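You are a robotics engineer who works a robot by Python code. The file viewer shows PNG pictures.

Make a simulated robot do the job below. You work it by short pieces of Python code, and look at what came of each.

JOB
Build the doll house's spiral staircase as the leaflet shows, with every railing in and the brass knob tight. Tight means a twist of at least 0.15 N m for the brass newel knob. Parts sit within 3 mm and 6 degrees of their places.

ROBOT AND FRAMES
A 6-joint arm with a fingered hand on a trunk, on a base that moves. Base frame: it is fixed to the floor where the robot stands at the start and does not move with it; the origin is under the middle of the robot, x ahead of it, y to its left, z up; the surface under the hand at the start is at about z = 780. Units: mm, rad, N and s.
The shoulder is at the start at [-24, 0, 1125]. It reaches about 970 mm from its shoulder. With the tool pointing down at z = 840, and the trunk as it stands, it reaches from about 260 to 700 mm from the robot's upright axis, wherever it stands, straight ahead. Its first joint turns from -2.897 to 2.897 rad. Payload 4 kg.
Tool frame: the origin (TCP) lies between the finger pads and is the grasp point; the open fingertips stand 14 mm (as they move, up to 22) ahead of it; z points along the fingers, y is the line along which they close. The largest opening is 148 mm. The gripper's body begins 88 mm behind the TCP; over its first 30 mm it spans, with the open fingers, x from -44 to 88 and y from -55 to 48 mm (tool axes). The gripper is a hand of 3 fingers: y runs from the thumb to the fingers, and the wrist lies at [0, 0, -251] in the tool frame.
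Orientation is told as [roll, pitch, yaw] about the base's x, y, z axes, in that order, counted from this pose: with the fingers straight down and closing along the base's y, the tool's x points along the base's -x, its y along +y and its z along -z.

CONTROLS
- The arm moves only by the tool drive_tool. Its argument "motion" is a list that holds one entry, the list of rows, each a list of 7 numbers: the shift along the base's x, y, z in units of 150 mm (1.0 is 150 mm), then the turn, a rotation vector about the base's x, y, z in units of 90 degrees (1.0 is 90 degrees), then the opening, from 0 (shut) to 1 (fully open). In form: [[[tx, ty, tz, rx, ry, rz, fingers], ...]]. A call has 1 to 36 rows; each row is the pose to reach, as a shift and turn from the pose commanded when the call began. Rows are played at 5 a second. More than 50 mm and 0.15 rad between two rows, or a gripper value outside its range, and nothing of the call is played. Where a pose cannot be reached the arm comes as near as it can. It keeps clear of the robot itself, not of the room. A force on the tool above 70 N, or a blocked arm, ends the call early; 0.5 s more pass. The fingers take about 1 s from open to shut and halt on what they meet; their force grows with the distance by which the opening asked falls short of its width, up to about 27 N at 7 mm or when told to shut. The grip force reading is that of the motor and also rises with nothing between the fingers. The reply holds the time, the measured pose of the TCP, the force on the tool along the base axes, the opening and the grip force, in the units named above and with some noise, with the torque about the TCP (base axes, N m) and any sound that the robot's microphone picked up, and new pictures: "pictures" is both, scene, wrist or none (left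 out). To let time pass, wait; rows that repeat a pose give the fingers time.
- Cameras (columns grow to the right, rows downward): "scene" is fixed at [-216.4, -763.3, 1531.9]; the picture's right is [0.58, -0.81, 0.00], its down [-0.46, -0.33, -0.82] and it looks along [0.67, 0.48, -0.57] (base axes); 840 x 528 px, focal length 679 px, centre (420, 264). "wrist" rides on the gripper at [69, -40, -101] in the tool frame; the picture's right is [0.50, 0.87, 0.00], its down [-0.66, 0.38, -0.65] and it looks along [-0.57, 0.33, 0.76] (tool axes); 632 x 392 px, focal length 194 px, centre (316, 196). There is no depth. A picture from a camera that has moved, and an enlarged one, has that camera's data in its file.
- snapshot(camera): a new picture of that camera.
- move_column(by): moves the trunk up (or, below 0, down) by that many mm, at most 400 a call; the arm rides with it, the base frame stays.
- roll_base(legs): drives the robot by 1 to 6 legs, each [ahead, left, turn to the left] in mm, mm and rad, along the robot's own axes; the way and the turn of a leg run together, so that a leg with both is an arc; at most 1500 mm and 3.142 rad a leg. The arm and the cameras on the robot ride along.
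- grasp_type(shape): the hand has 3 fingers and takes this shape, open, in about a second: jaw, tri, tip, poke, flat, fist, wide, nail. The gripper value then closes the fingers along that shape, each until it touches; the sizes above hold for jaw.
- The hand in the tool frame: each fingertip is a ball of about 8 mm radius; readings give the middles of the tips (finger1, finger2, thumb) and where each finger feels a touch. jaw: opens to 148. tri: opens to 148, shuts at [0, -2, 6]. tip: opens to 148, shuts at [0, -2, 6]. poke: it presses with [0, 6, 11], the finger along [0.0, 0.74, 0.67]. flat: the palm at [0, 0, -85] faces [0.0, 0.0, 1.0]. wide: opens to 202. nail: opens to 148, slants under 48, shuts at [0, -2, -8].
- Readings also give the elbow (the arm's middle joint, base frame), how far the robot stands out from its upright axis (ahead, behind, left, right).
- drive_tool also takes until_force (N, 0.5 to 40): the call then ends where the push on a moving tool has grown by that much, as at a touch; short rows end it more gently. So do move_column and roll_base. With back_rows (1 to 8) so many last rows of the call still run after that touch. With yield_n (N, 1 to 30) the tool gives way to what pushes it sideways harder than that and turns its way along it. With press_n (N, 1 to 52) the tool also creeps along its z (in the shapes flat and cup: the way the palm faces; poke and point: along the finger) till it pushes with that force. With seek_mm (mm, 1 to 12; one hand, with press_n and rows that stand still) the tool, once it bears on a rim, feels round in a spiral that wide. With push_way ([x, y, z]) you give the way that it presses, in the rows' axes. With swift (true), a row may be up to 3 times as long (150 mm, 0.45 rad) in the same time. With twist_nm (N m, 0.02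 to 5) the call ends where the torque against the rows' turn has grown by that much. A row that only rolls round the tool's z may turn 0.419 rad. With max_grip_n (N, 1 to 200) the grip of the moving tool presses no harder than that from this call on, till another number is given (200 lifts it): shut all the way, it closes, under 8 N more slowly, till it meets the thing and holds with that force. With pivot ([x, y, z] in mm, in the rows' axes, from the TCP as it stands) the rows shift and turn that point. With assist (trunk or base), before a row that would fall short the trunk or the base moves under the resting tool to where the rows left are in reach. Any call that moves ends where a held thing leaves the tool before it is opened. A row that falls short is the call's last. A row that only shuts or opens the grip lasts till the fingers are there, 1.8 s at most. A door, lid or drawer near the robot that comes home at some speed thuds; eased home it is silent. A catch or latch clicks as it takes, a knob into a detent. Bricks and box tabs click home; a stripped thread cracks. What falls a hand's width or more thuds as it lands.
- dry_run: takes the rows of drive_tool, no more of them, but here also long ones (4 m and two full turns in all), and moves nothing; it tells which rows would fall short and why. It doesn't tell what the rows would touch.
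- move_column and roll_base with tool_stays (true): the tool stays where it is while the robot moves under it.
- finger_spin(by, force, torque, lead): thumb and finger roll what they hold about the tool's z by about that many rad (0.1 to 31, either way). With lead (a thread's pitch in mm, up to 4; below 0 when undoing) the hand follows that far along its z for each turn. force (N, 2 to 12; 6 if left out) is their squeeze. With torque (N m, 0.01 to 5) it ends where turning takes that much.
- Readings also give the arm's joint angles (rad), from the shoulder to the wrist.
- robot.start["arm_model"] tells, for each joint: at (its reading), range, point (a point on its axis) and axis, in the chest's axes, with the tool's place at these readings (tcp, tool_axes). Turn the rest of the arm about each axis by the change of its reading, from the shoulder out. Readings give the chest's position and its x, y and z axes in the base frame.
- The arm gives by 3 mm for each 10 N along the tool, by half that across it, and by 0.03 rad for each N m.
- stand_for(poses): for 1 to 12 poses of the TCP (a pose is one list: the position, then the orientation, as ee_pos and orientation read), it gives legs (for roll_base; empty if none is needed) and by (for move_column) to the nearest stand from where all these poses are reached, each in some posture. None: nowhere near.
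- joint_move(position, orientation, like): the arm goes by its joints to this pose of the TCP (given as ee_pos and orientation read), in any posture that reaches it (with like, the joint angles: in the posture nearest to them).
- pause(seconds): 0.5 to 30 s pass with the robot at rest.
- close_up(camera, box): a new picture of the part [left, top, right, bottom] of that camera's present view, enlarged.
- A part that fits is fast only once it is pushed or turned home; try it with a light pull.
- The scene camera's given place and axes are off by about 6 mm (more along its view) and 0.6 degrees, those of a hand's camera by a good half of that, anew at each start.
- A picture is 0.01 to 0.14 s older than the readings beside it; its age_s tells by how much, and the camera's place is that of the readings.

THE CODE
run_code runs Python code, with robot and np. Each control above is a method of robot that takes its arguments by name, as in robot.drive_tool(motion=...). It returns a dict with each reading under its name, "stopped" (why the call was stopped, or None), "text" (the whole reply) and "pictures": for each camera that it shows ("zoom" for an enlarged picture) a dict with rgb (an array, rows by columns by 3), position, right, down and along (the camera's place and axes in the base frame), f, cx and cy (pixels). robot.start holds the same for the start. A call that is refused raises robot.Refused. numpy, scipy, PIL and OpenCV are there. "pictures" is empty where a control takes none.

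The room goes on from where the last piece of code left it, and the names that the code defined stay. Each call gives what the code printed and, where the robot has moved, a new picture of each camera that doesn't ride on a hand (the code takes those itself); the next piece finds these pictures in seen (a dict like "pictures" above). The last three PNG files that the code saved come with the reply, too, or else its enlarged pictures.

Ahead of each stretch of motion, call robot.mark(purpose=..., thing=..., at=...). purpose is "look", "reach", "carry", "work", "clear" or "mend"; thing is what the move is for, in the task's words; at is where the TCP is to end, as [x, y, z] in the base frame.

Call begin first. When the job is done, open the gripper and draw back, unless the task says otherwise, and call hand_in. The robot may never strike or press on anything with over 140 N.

Request:
begin()

```text
The code runs in /workdir/runs/start0.
t: 0.0
ee_pos: [327.9, -111.6, 1070.4]
orientation: [-0.001, 0.0, 0.0]
force: [0.2, 0.2, 0.1]
torque: [0.01, 0.03, 0.0]
grip_width: 148.1
gripper_force: 0.1
shape: jaw
fingertips: [[71.2, 40.4, 5.9], [-70.3, 40.9, 6.6], [-0.7, -82.5, 5.5]]
joint angles: [0.332, -0.045, 0.0, 2.126, 0.054, 0.935, -1.932]
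elbow: [46.7, -9.2, 1496.4]
trunk travel left (down, up): [-275.0, 42.0]
robot x, y, heading: [-1.5, 1.8, -0.0]
stands out: [410.0, 278.0, 355.0, 260.0]
chest position: [-54.0, -0.1, 1128.8]
chest axes: [[0.9912, 0.0, -0.1322], [0.0, 1.0, 0.0], [0.1322, 0.0, 0.9912]]
at 0 s; pictures: scene
```

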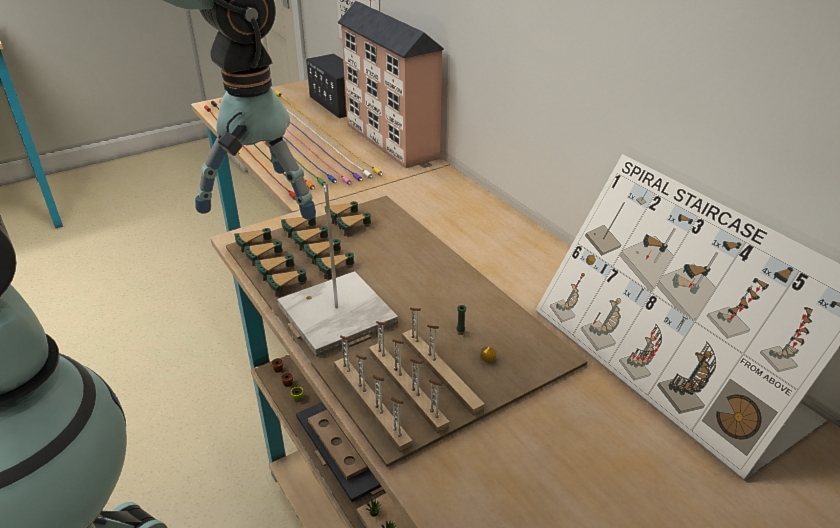

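```python
from PIL import Image
import json
print(robot.start.keys())
print(robot.start['arm_model'])
def save(p,name):
    Image.fromarray(np.asarray(p['rgb']).astype(np.uint8)).save(name)
def cu(cam,box,name):
    r=robot.close_up(camera=cam,box=box)
    p=r['pictures']['zoom']; save(p,name); return p
p=cu('scene',[530,140,840,490],'leaf.png')
print({k:v for k,v in p.items() if k!='rgb'},p['rgb'].shape)
p1=cu('scene',[570,160,720,310],'leaf1.png')
p2=cu('scene',[680,220,840,380],'leaf2.png')
```

```text
dict_keys(['stopped', 'text', 't', 'ee_pos', 'orientation', 'force', 'torque', 'grip_width', 'gripper_force', 'shape', 'fingertips', 'joint angles', 'elbow', 'trunk travel left (down, up)', 'robot x, y, heading', 'stands out', 'chest position', 'chest axes', 'pictures', 'arm_model'])
{'at': [0.33161, -0.04468, 0.0, 2.12633, 0.05358, 0.93497, -1.93156], 'range': [[-2.86234, 2.86234], [-1.46608, 2.05949], [0.0, 0.0], [0.03491, 2.56563], [-2.86234, 2.86234], [-2.00713, 2.00713], [-3.00197, 3.00197]], 'point': [[30.0, 0.0, -167.5], [30.0, 0.0, 0.0], [25.3, 1.6, 112.2], [50.1, -6.9, 375.7], [158.9, -44.4, 354.8], [352.7, -111.1, 239.9], [362.0, -111.1, 170.6]], 'axis': [[0.0, 0.0, -1.0], [0.3255, 0.9455, 0.0], [0.0, 0.0, 0.0], [0.3255, 0.9455, 0.0], [0.8248, -0.284, -0.4889], [0.3498, 0.9357, 0.0467], [0.1324, 0.0, -0.9912]], 'slides': [False, False, False, False, False, False, False], 'tcp': [385.9, -111.1, -8.5], 'tool_axes': [[-0.9912, -0.0001, -0.1324], [-0.0001, 1.0, 0.0], [0.1324, 0.0, -0.9912]]}
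{'position': array([-216.4, -763.3, 1531.9]), 'right': array([ 0.5814, -0.8136,  0.    ]), 'down': array([-0.4642, -0.3317, -0.8213]), 'along': array([ 0.6682,  0.4775, -0.5705]), 'f': 1023.7, 'cx': 206.4, 'cy': 187.1, 'age_s': 0.105} (528, 840, 3)
at 0 s; pictures: leaf.png, leaf1.png, leaf2.png
```

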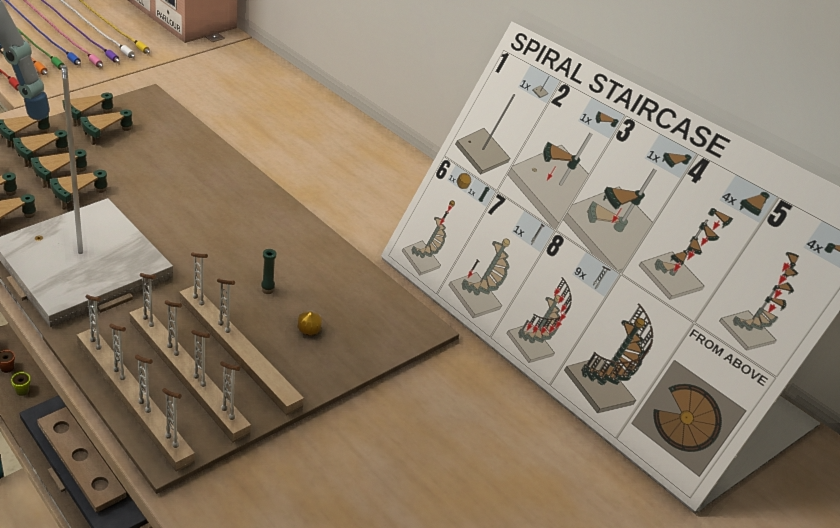

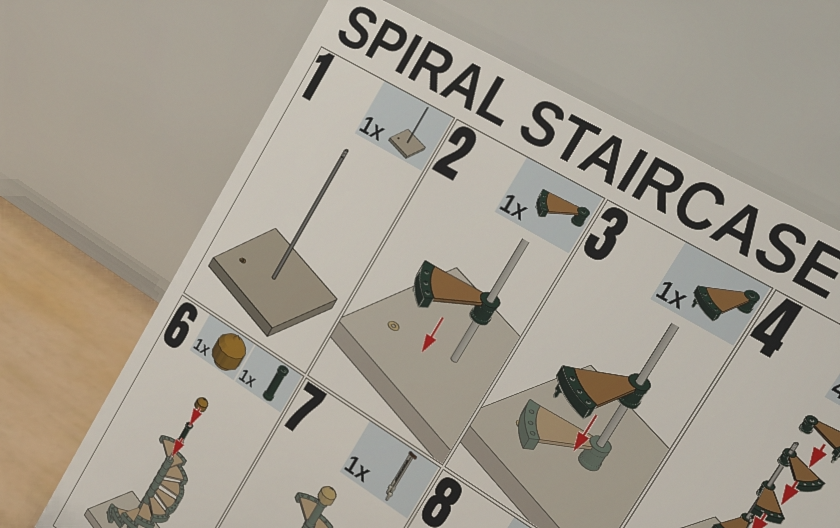

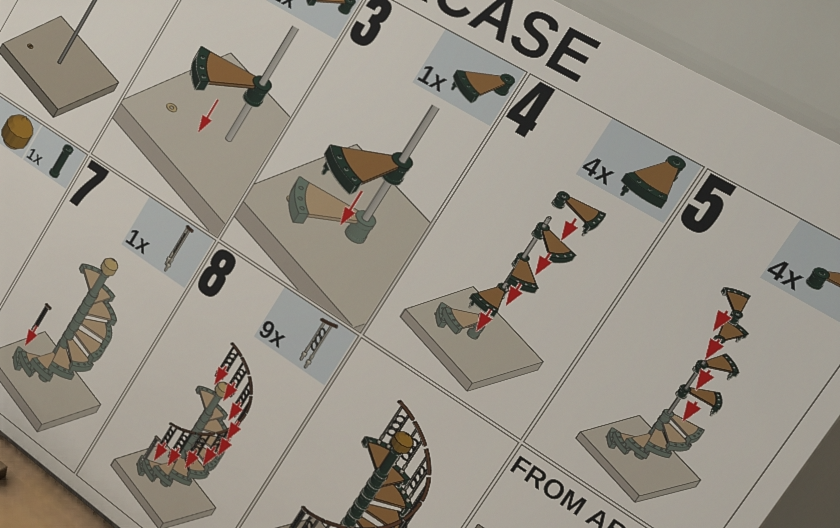

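```python
import cv2
S=robot.start['pictures']['scene']
def ray(p,u,v):
    d=np.array(p['along'])+np.array(p['right'])*(u-p['cx'])/p['f']+np.array(p['down'])*(v-p['cy'])/p['f']
    return d/np.linalg.norm(d)
def proj(p,X):
    X=np.asarray(X,float)-np.array(p['position'])
    z=X@np.array(p['along'])
    return np.stack([p['cx']+p['f']*(X@np.array(p['right']))/z,p['cy']+p['f']*(X@np.array(p['down']))/z],-1)
def onz(p,u,v,z):
    d=ray(p,u,v);o=np.array(p['position']);return o+d*(z-o[2])/d[2]
# mosaic in scene pixel coords at 6x
def mosaic(x0,y0,x1,y1,k=6,n=1):
    W=int((x1-x0)*k);H=int((y1-y0)*k)
    acc=np.zeros((H,W,3));wt=np.zeros((H,W,1))
    for x in np.arange(x0,x1,130):
        for y in np.arange(y0,y1,80):
            xx=min(x,700);yy=min(y,440)
            for _ in range(n):
                p=robot.close_up(camera='scene',box=[int(xx),int(yy),int(xx)+140,int(yy)+88])['pictures']['zoom']
                uu,vv=np.meshgrid(np.arange(W)/k+x0,np.arange(H)/k+y0)
                mx=((uu-S['cx'])/S['f']*p['f']+p['cx']).astype(np.float32);my=((vv-S['cy'])/S['f']*p['f']+p['cy']).astype(np.float32)
                im=cv2.remap(p['rgb'].astype(np.float32),mx,my,cv2.INTER_LINEAR)
                m=((mx>1)&(mx<838)&(my>1)&(my<526))[...,None]
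                acc+=im*m;wt+=m
    return acc/np.maximum(wt,1)
M=mosaic(530,145,840,490)
print(M.shape)
src=np.array([[623,154],[840+60,292],[747,482],[537,313]],float)
Image.fromarray(M.astype(np.uint8)).save('leafM.png')
print({k:v for k,v in S.items() if k!='rgb'})
```

```text
(2070, 1860, 3)
{'position': array([-216.4, -763.3, 1531.9]), 'right': array([ 0.5814, -0.8136,  0.    ]), 'down': array([-0.4642, -0.3317, -0.8213]), 'along': array([ 0.6682,  0.4775, -0.5705]), 'f': 678.6, 'cx': 420.0, 'cy': 264.0, 'age_s': 0.105}
at 0 s; pictures: none, as the robot has not moved
```

View /workdir/runs/start0/leafM.png

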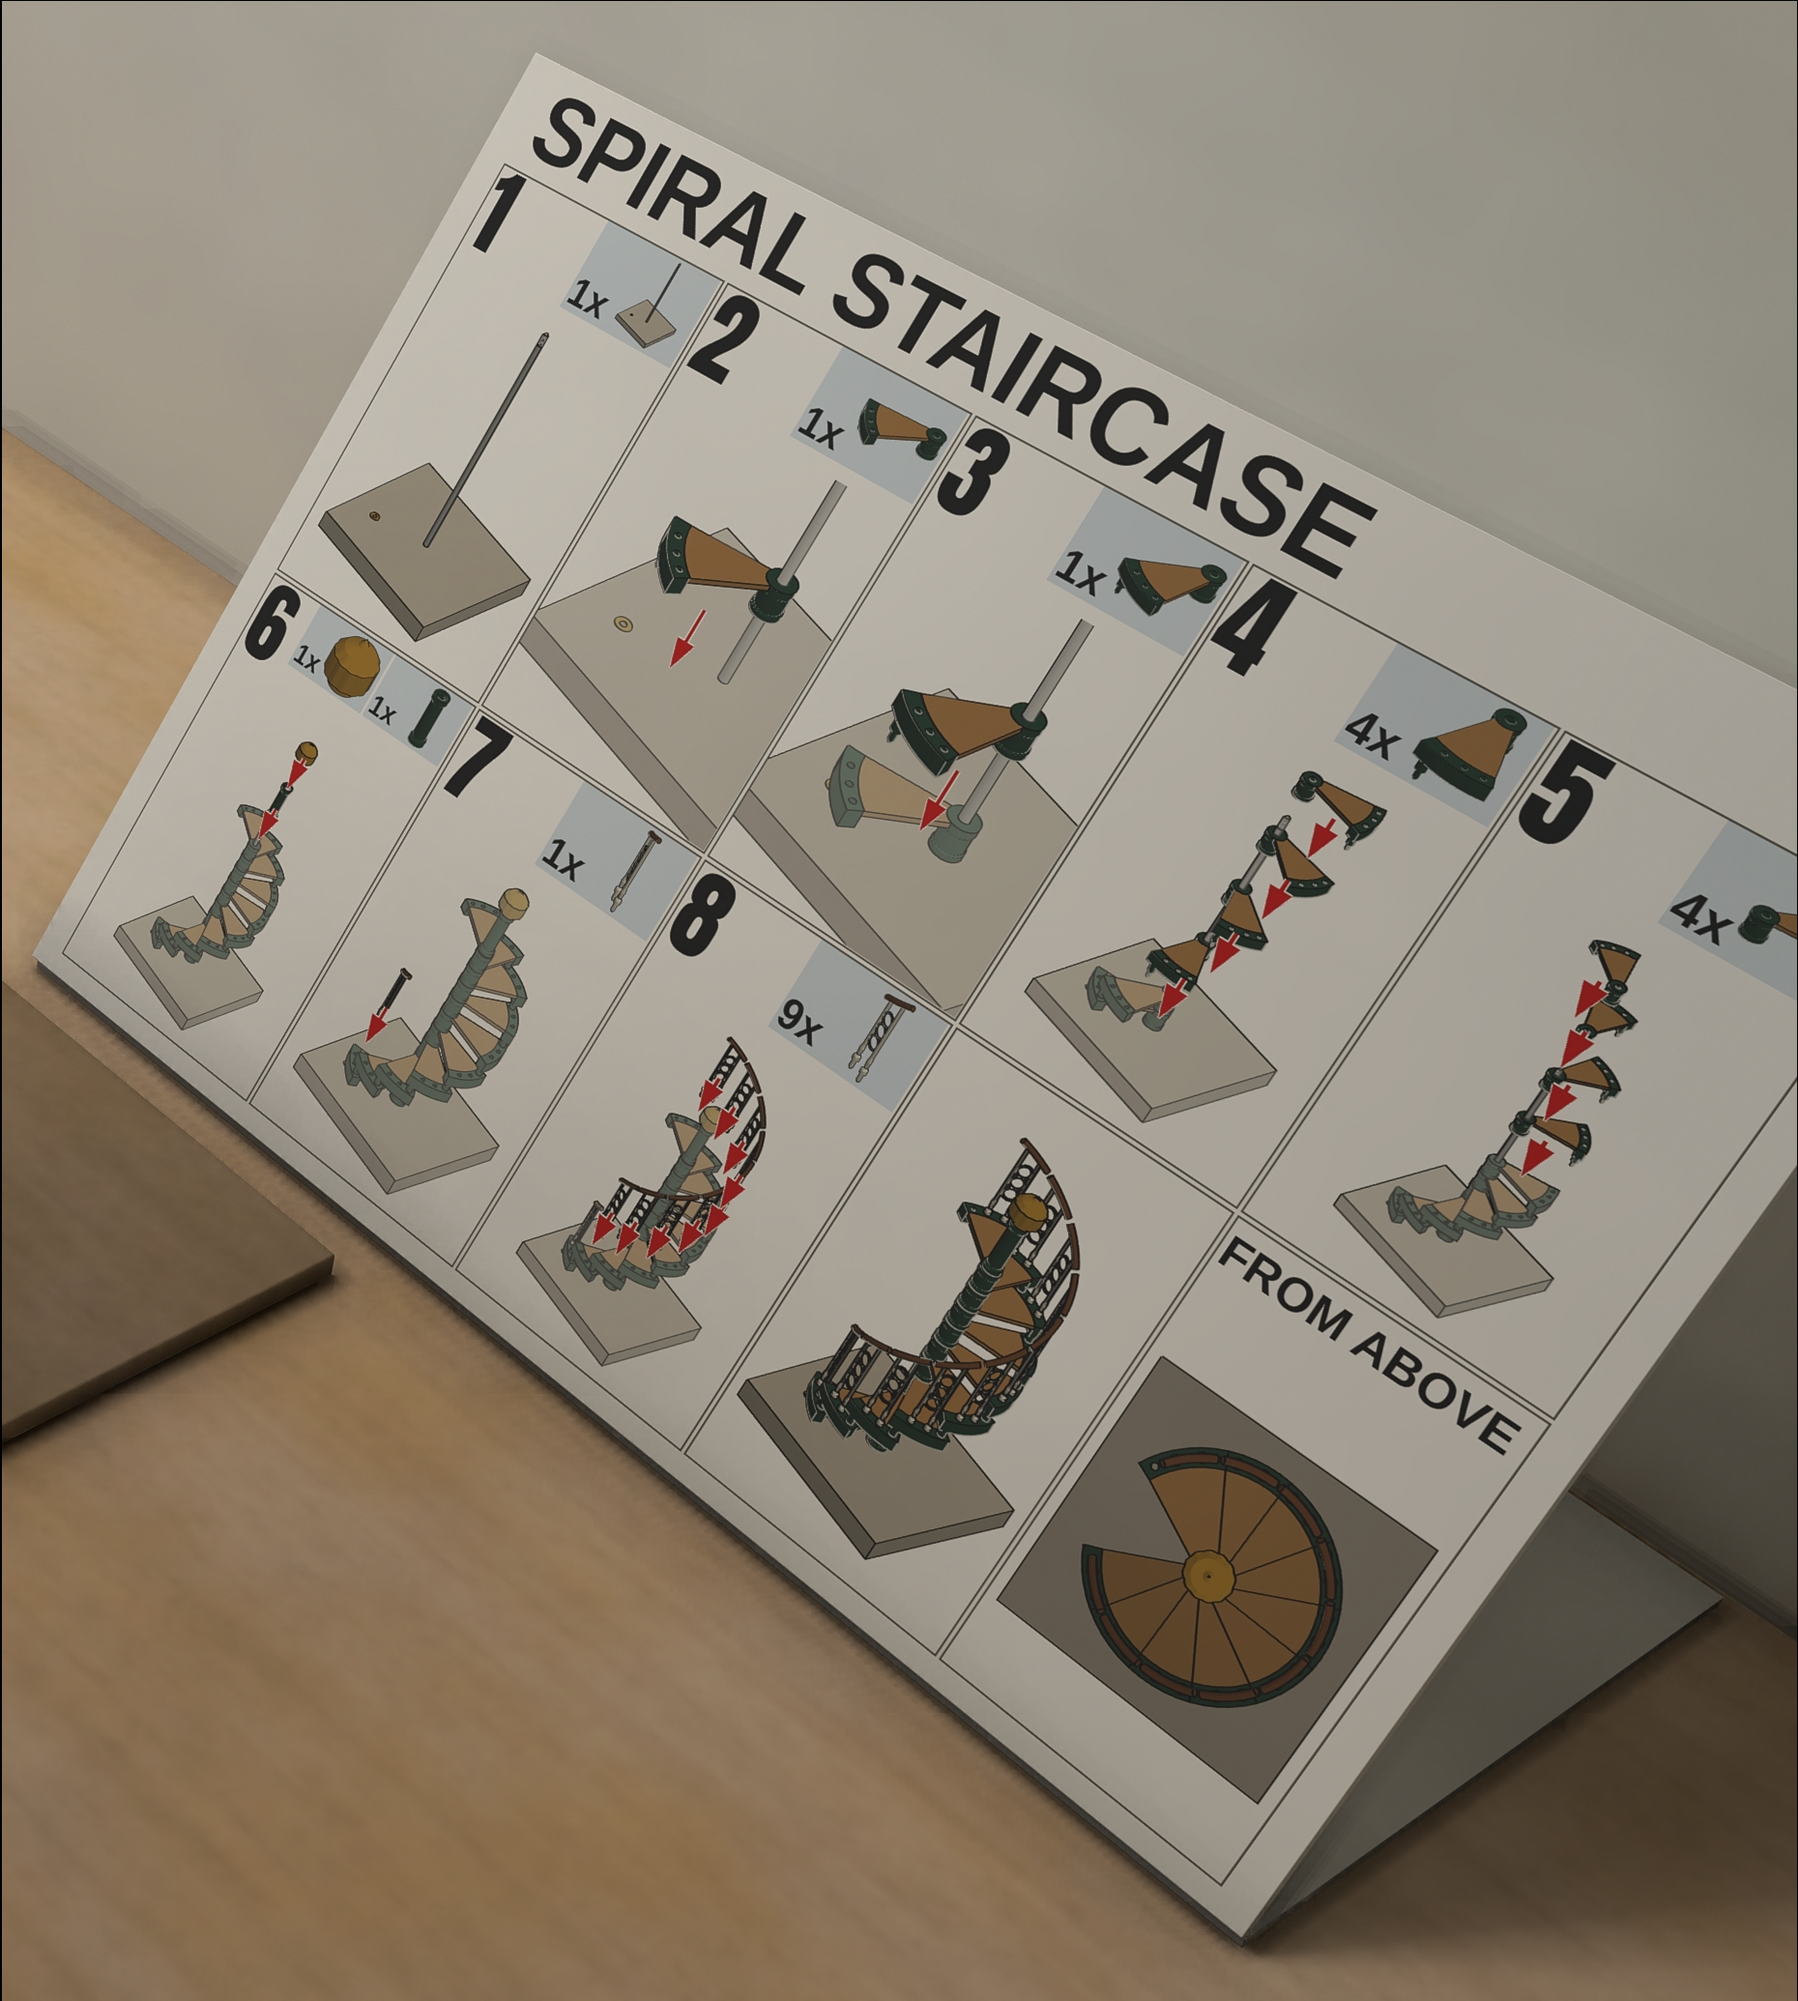

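```python
s=1860/1820
src=np.array([[511,166],[1580,738],[952,1677],[63,965]],np.float32)*s
# panel grid: top-left(1), top-right of (4), bottom-right of (8-next 'finished'), bottom-left
dst=np.array([[20,20],[2020,20],[2020,1620],[20,1620]],np.float32)
Hm=cv2.getPerspectiveTransform(src,dst)
R=cv2.warpPerspective(M.astype(np.uint8),Hm,(2600,1660),flags=cv2.INTER_CUBIC)
R=np.clip(R.astype(float)*1.4,0,255).astype(np.uint8)
Image.fromarray(R[:830,:1550]).save('l1.png');Image.fromarray(R[800:,1000:]).save('l2.png');
M2=mosaic(215,170,515,470)
Image.fromarray(np.clip(M2*1.25,0,255).astype(np.uint8)).save('parts.png')
```

```text
at 0 s; pictures: l1.png, l2.png, parts.png
```

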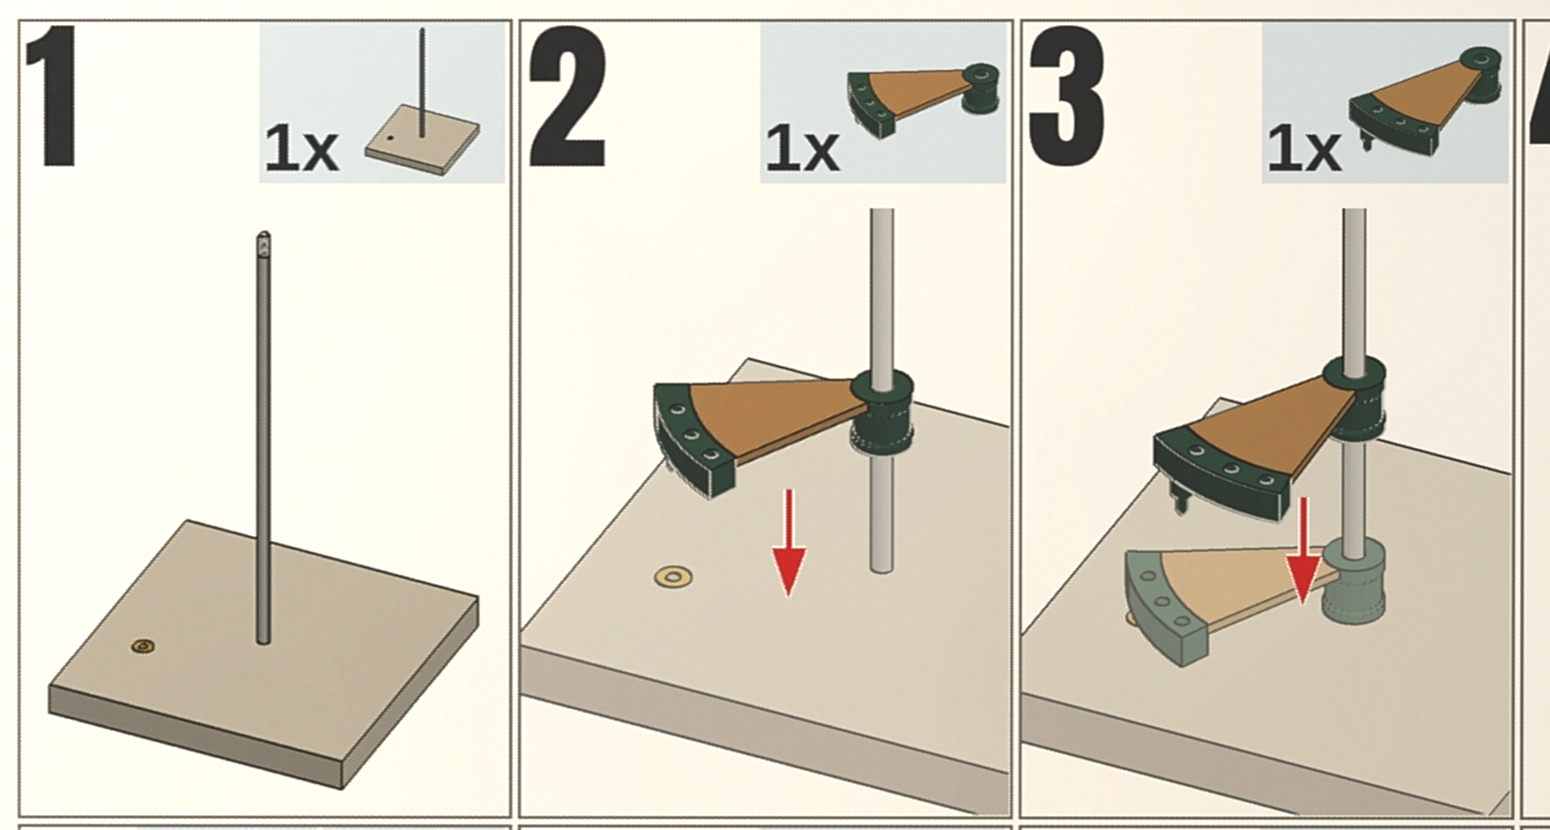

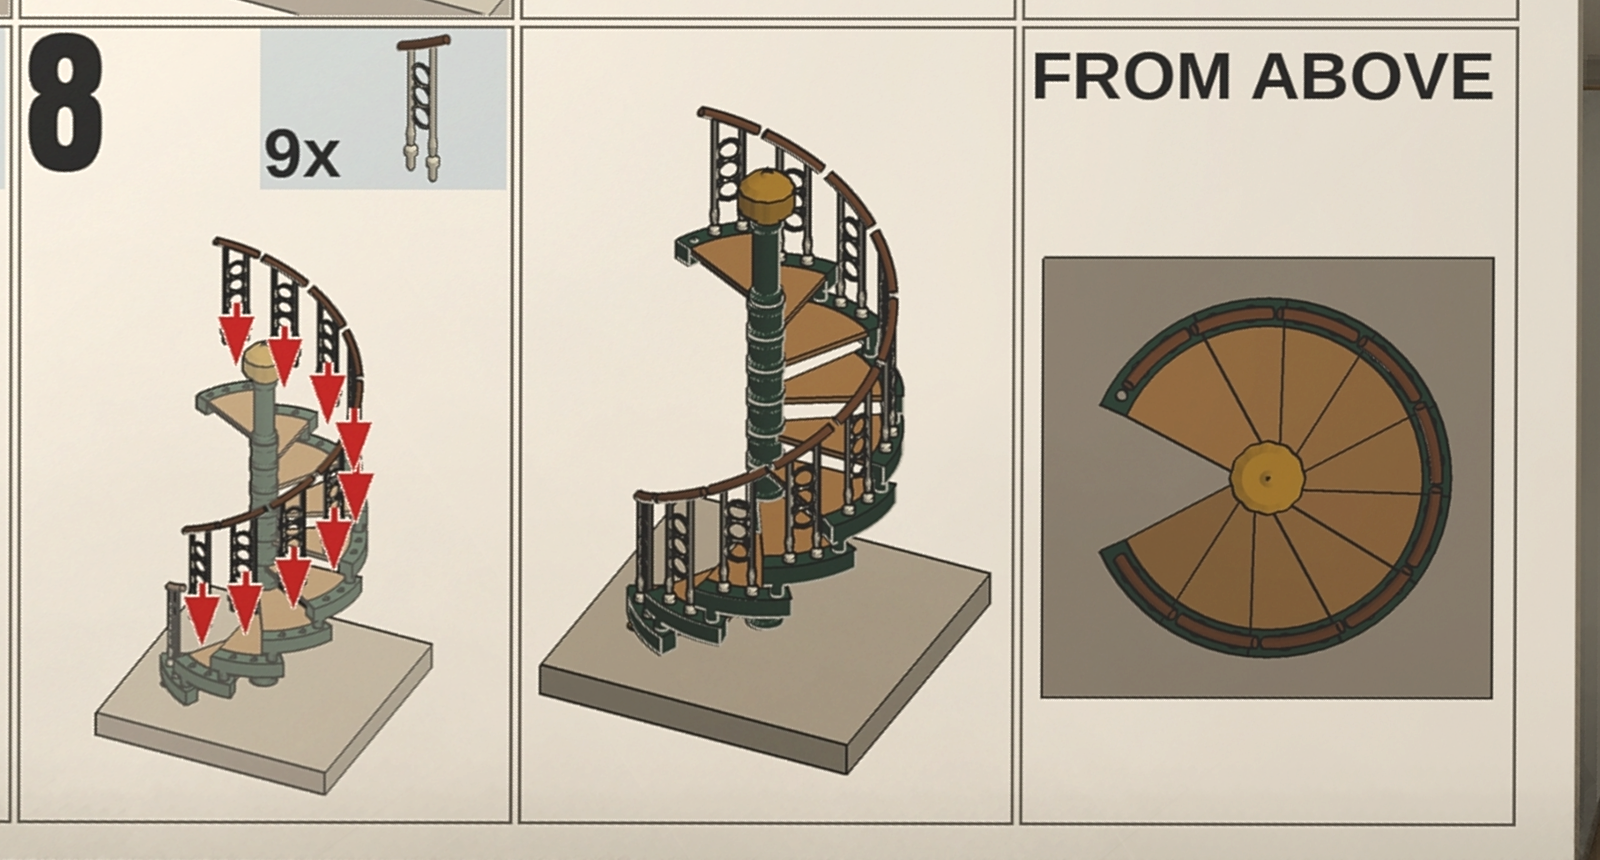

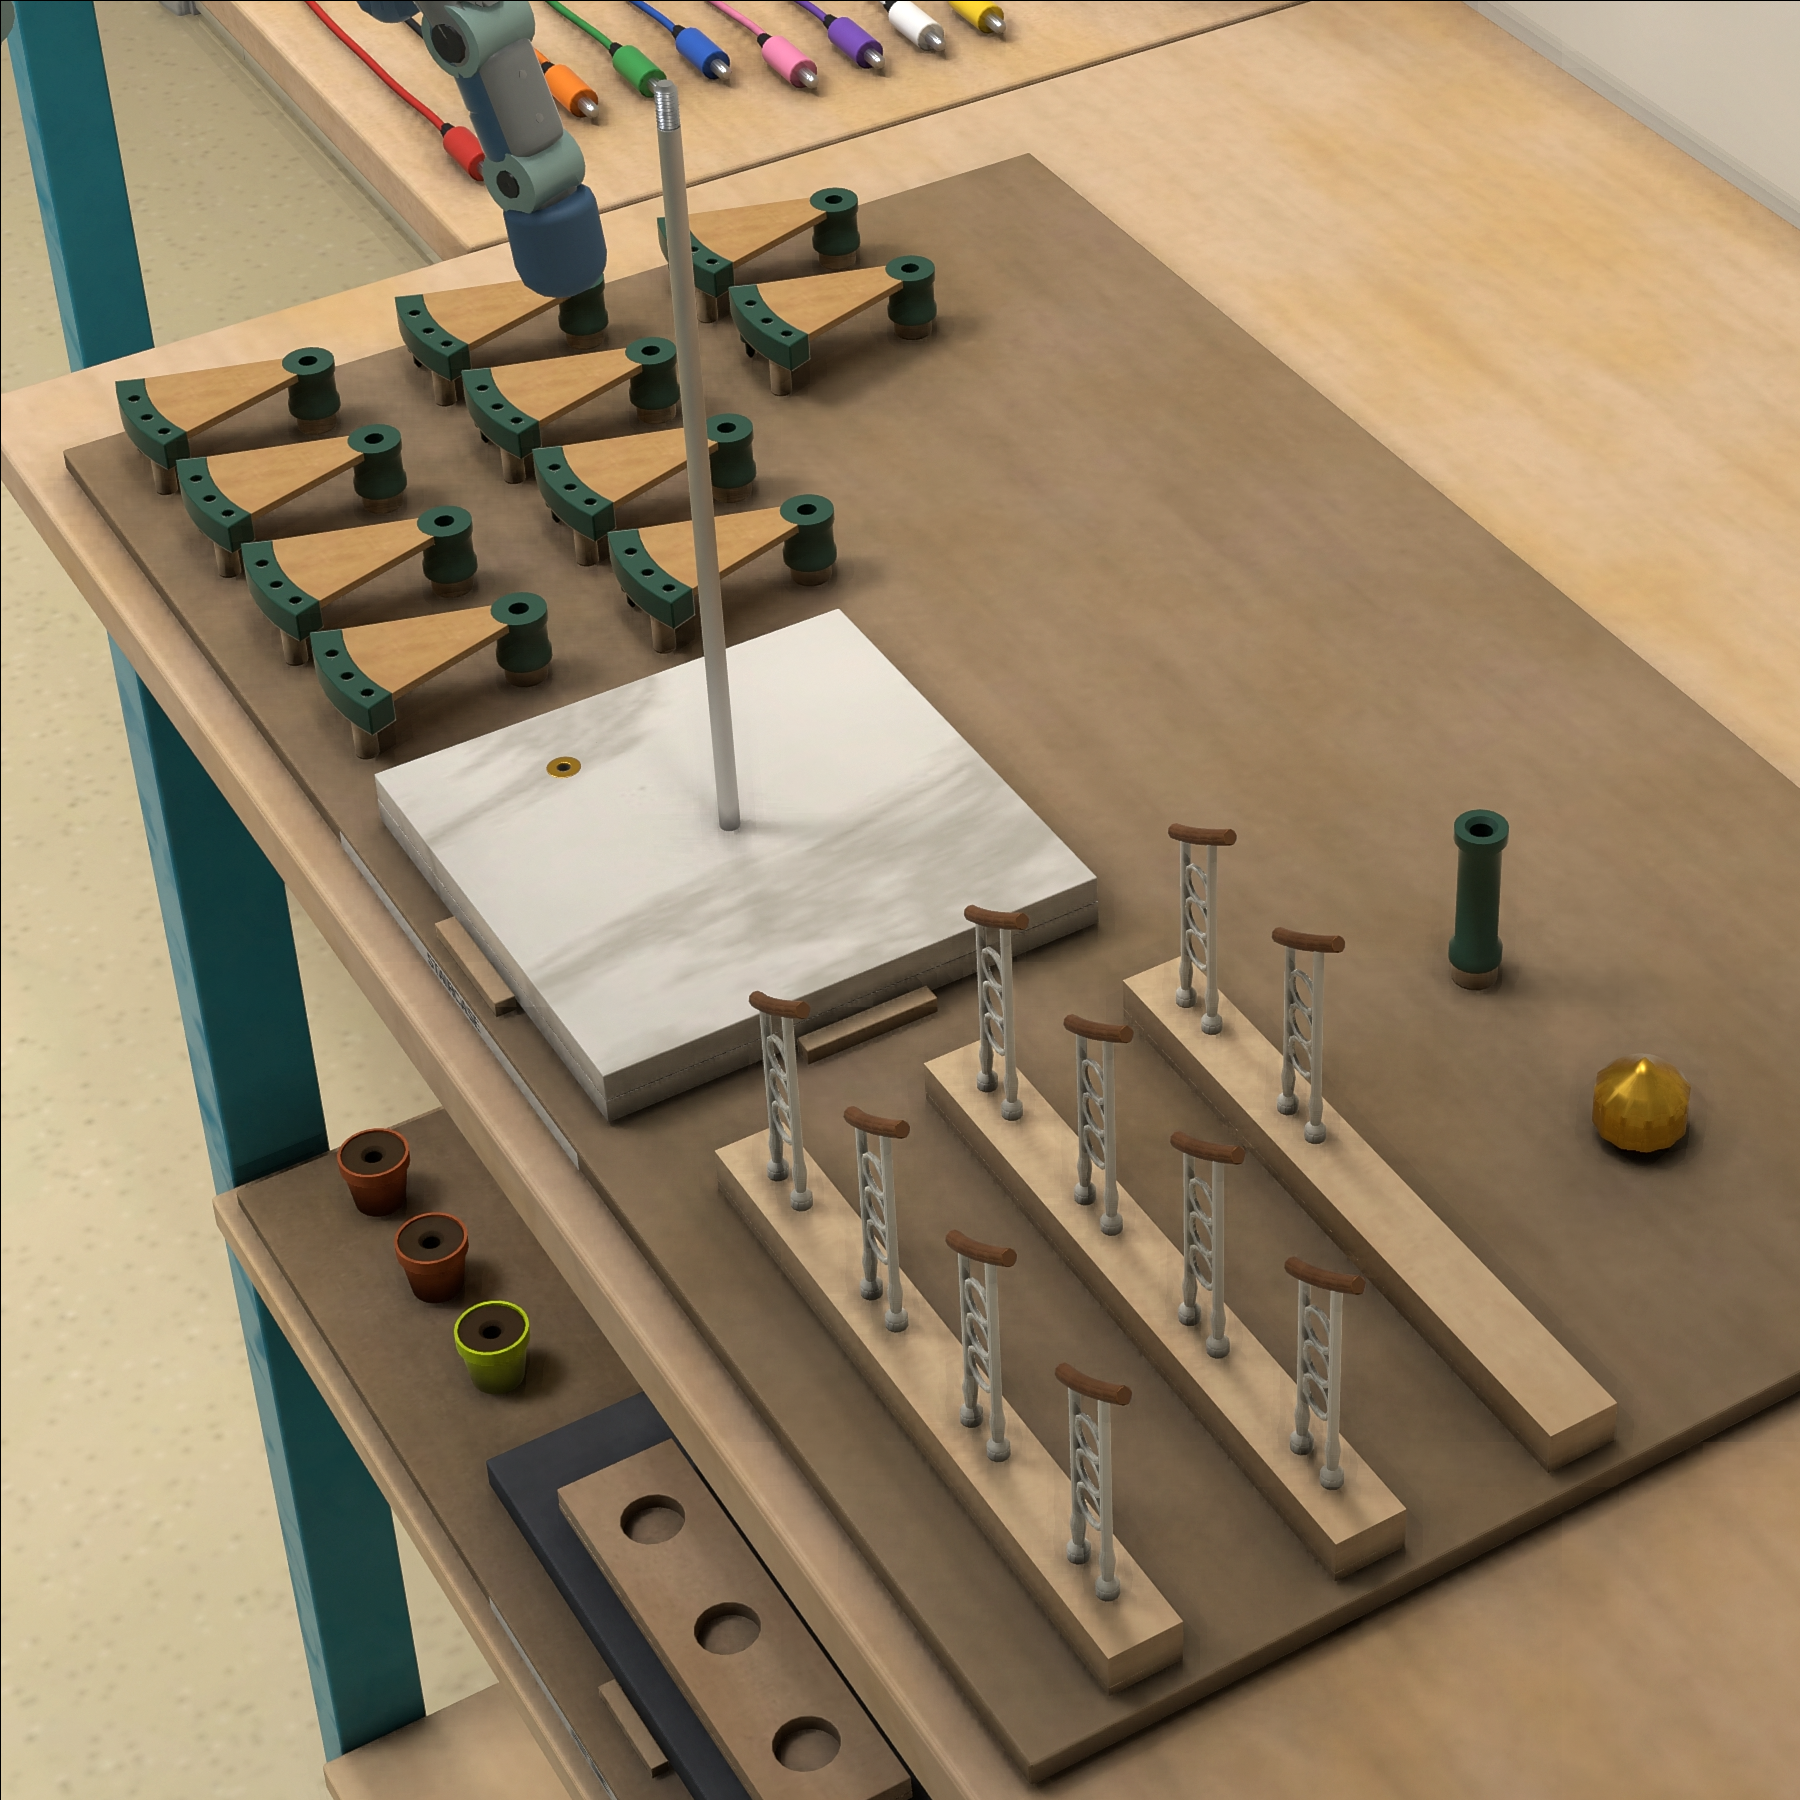

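View /workdir/runs/start0/parts.png

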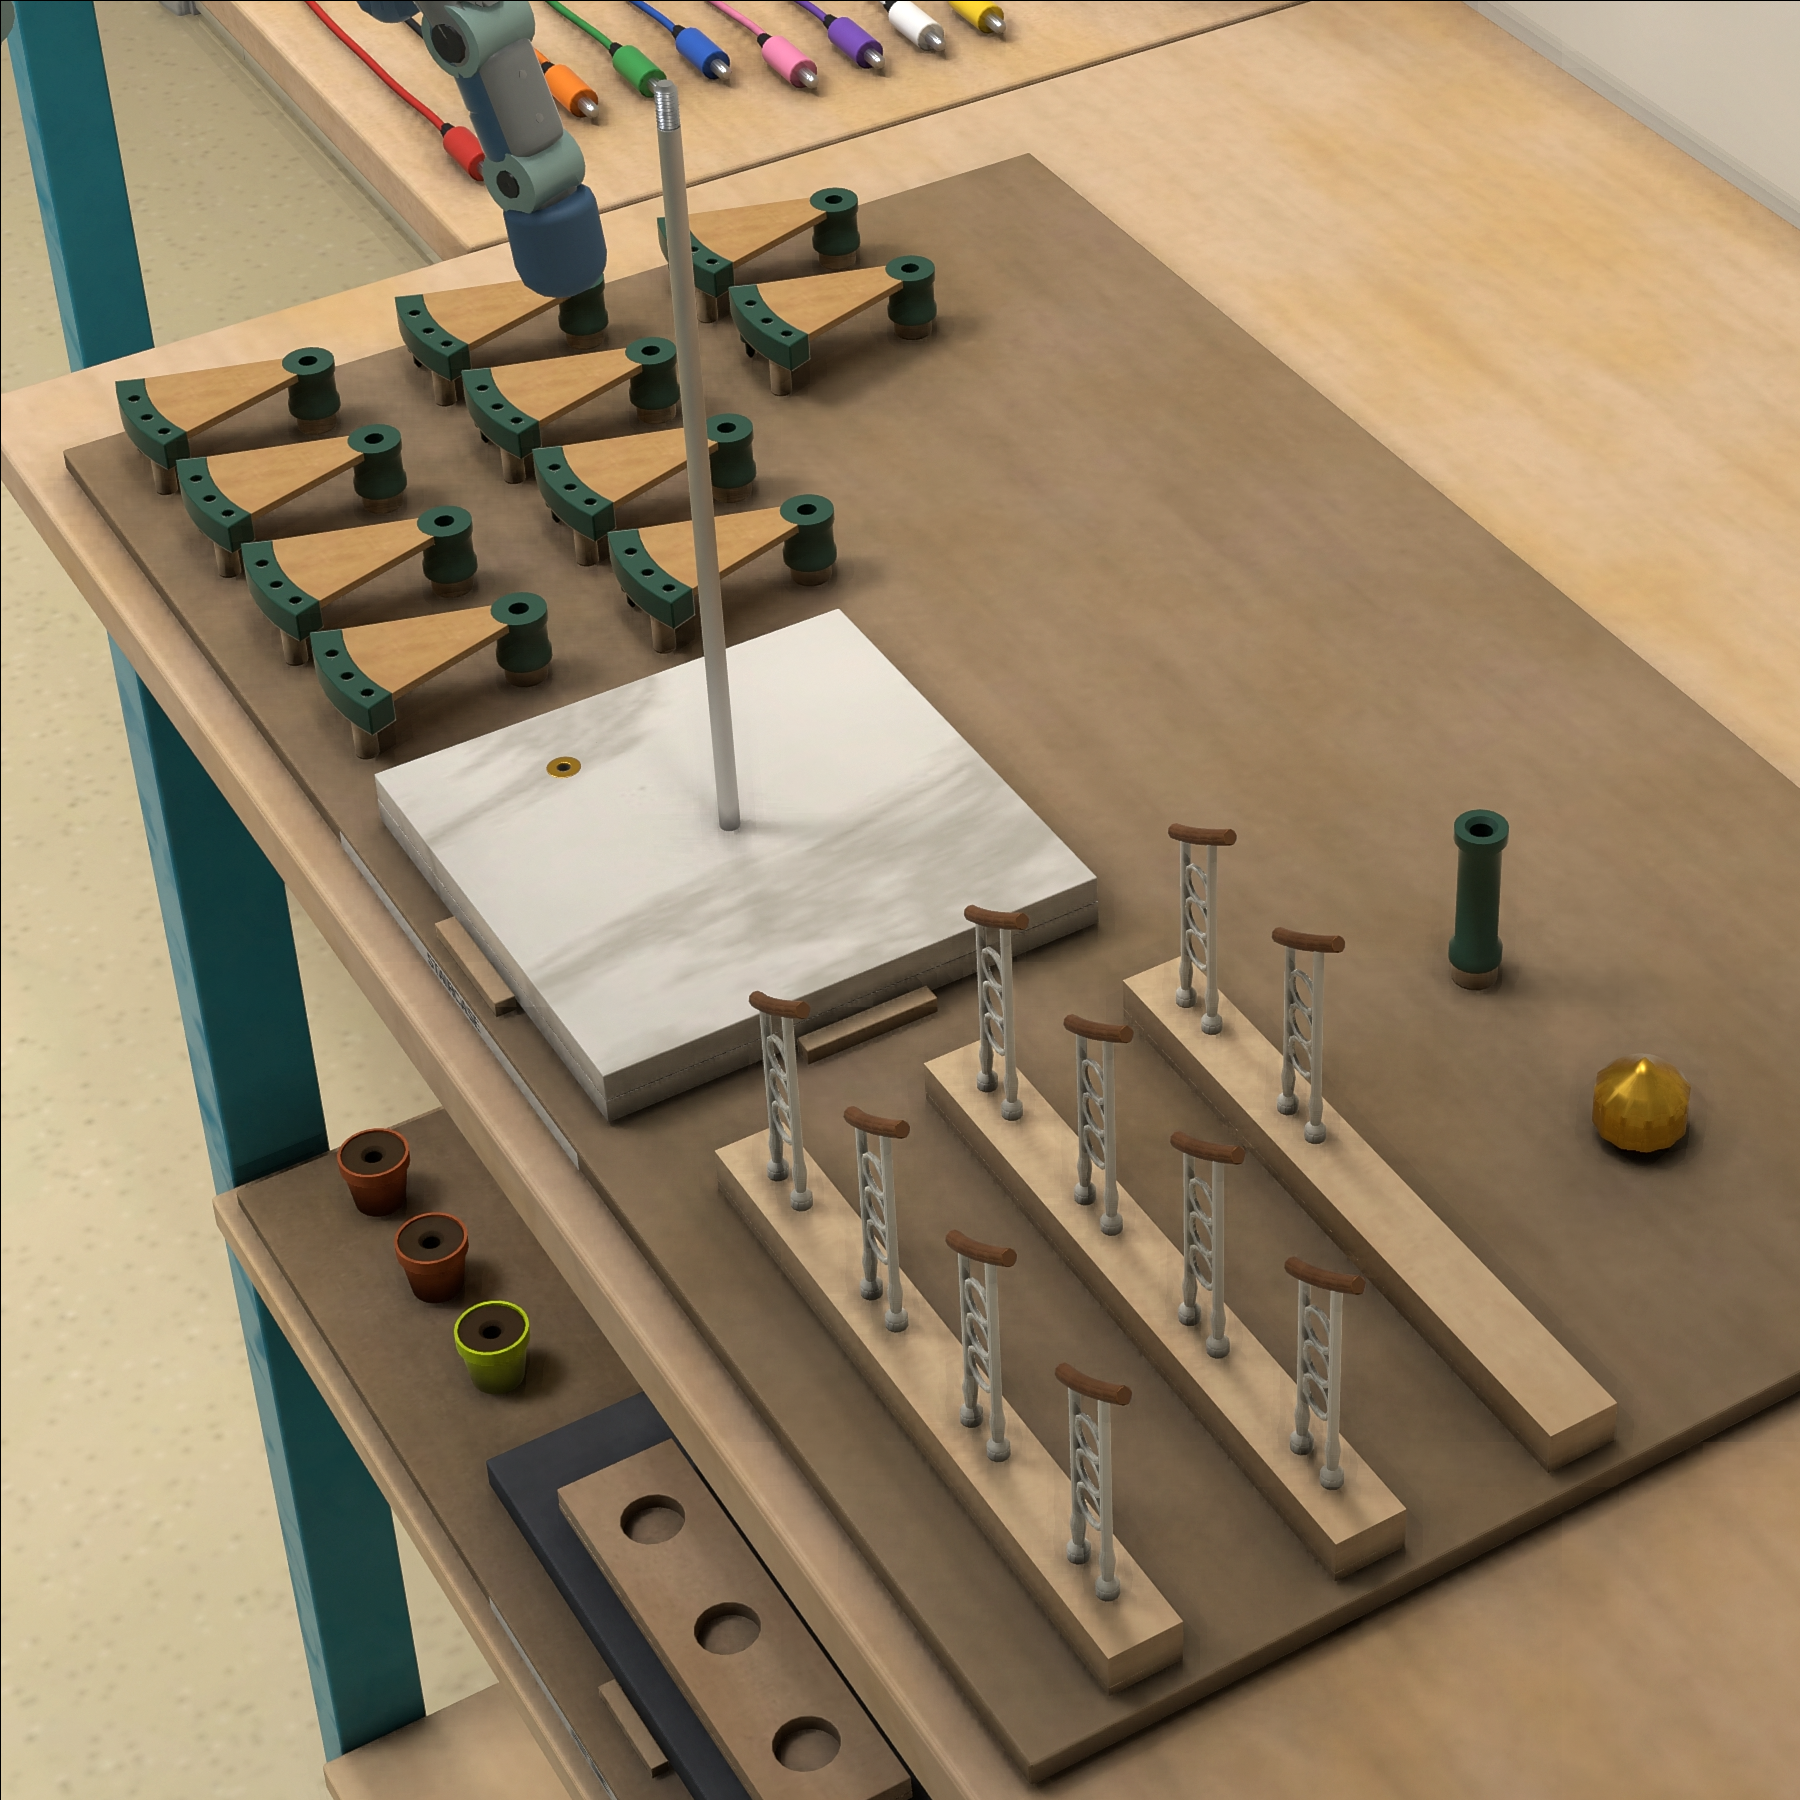

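View /workdir/runs/start0/l1.png

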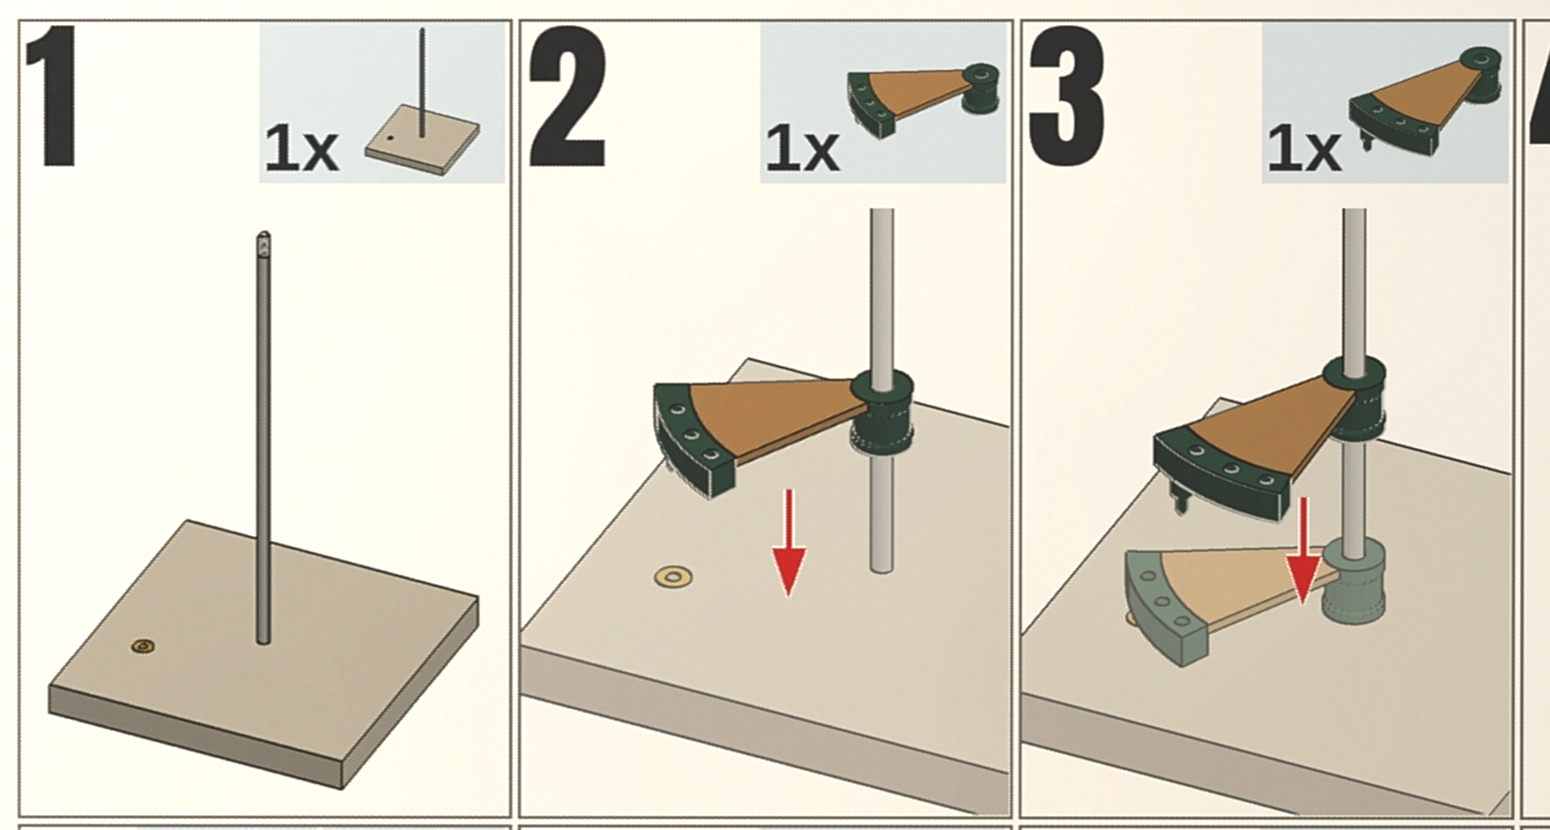

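View /workdir/runs/start0/l2.png

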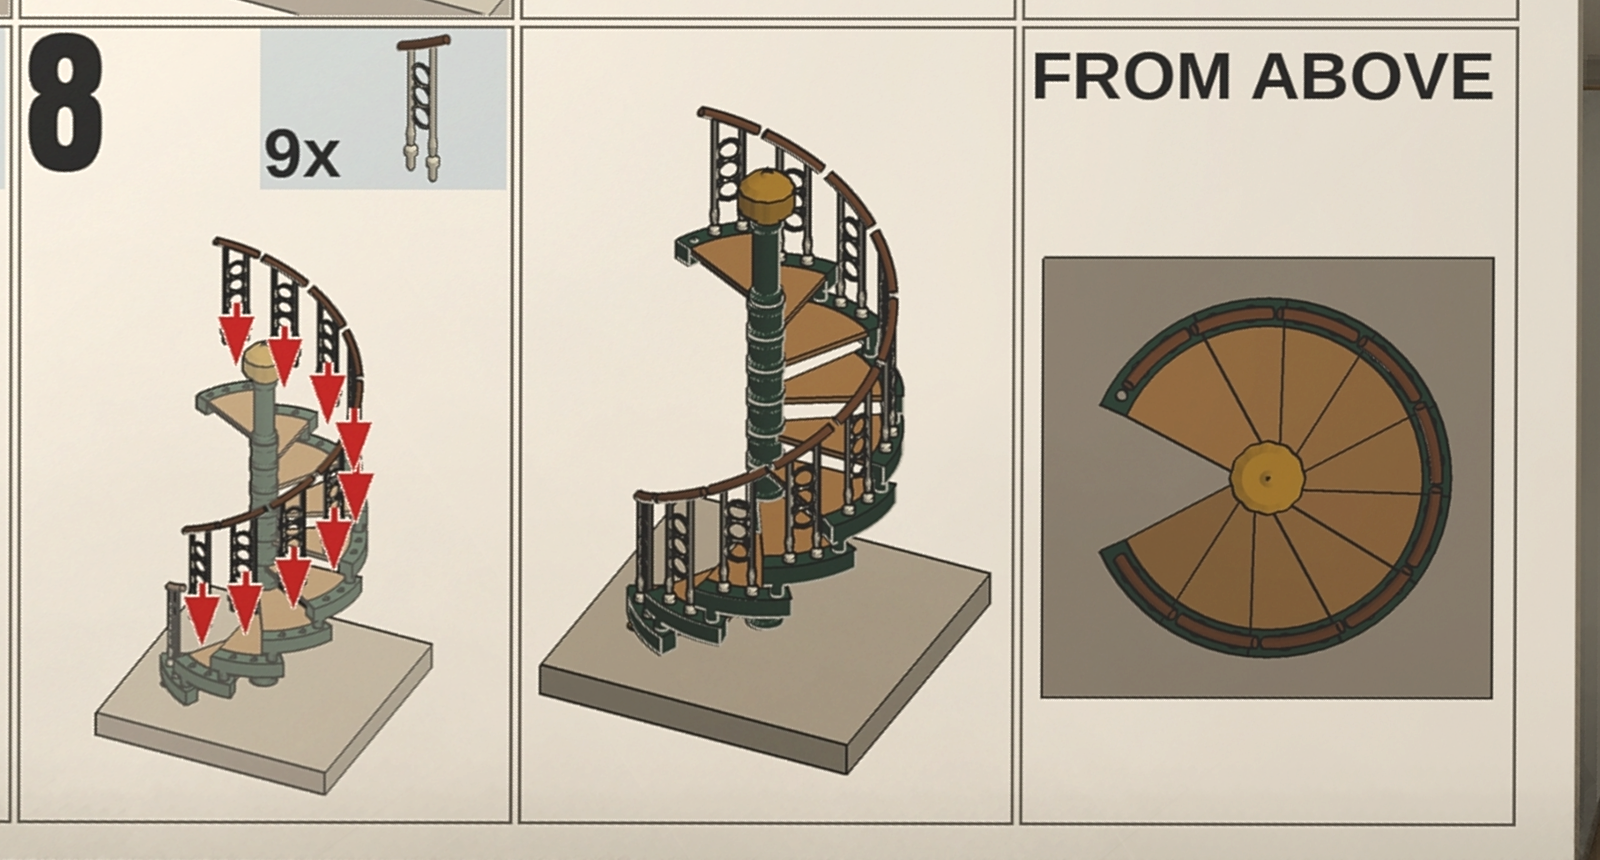

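```python
Image.fromarray(R[800:,:1050]).save('l3.png');Image.fromarray(R[:830,1500:]).save('l4.png')
W0=robot.snapshot(camera='wrist')['pictures']['wrist']
print({k:v for k,v in W0.items() if k!='rgb'})
Image.fromarray(W0['rgb']).resize((1264,784),Image.LANCZOS).save('w.png')
```

```text
{'position': array([ 257.9, -151. , 1171.8]), 'right': array([-4.987e-01,  8.668e-01,  6.000e-04]), 'down': array([0.6559, 0.3769, 0.654 ]), 'along': array([ 0.5667,  0.3265, -0.7565]), 'f': 194.2, 'cx': 316.0, 'cy': 196.0, 'age_s': 0.039}
at 0 s; pictures: l3.png, l4.png, w.png
```

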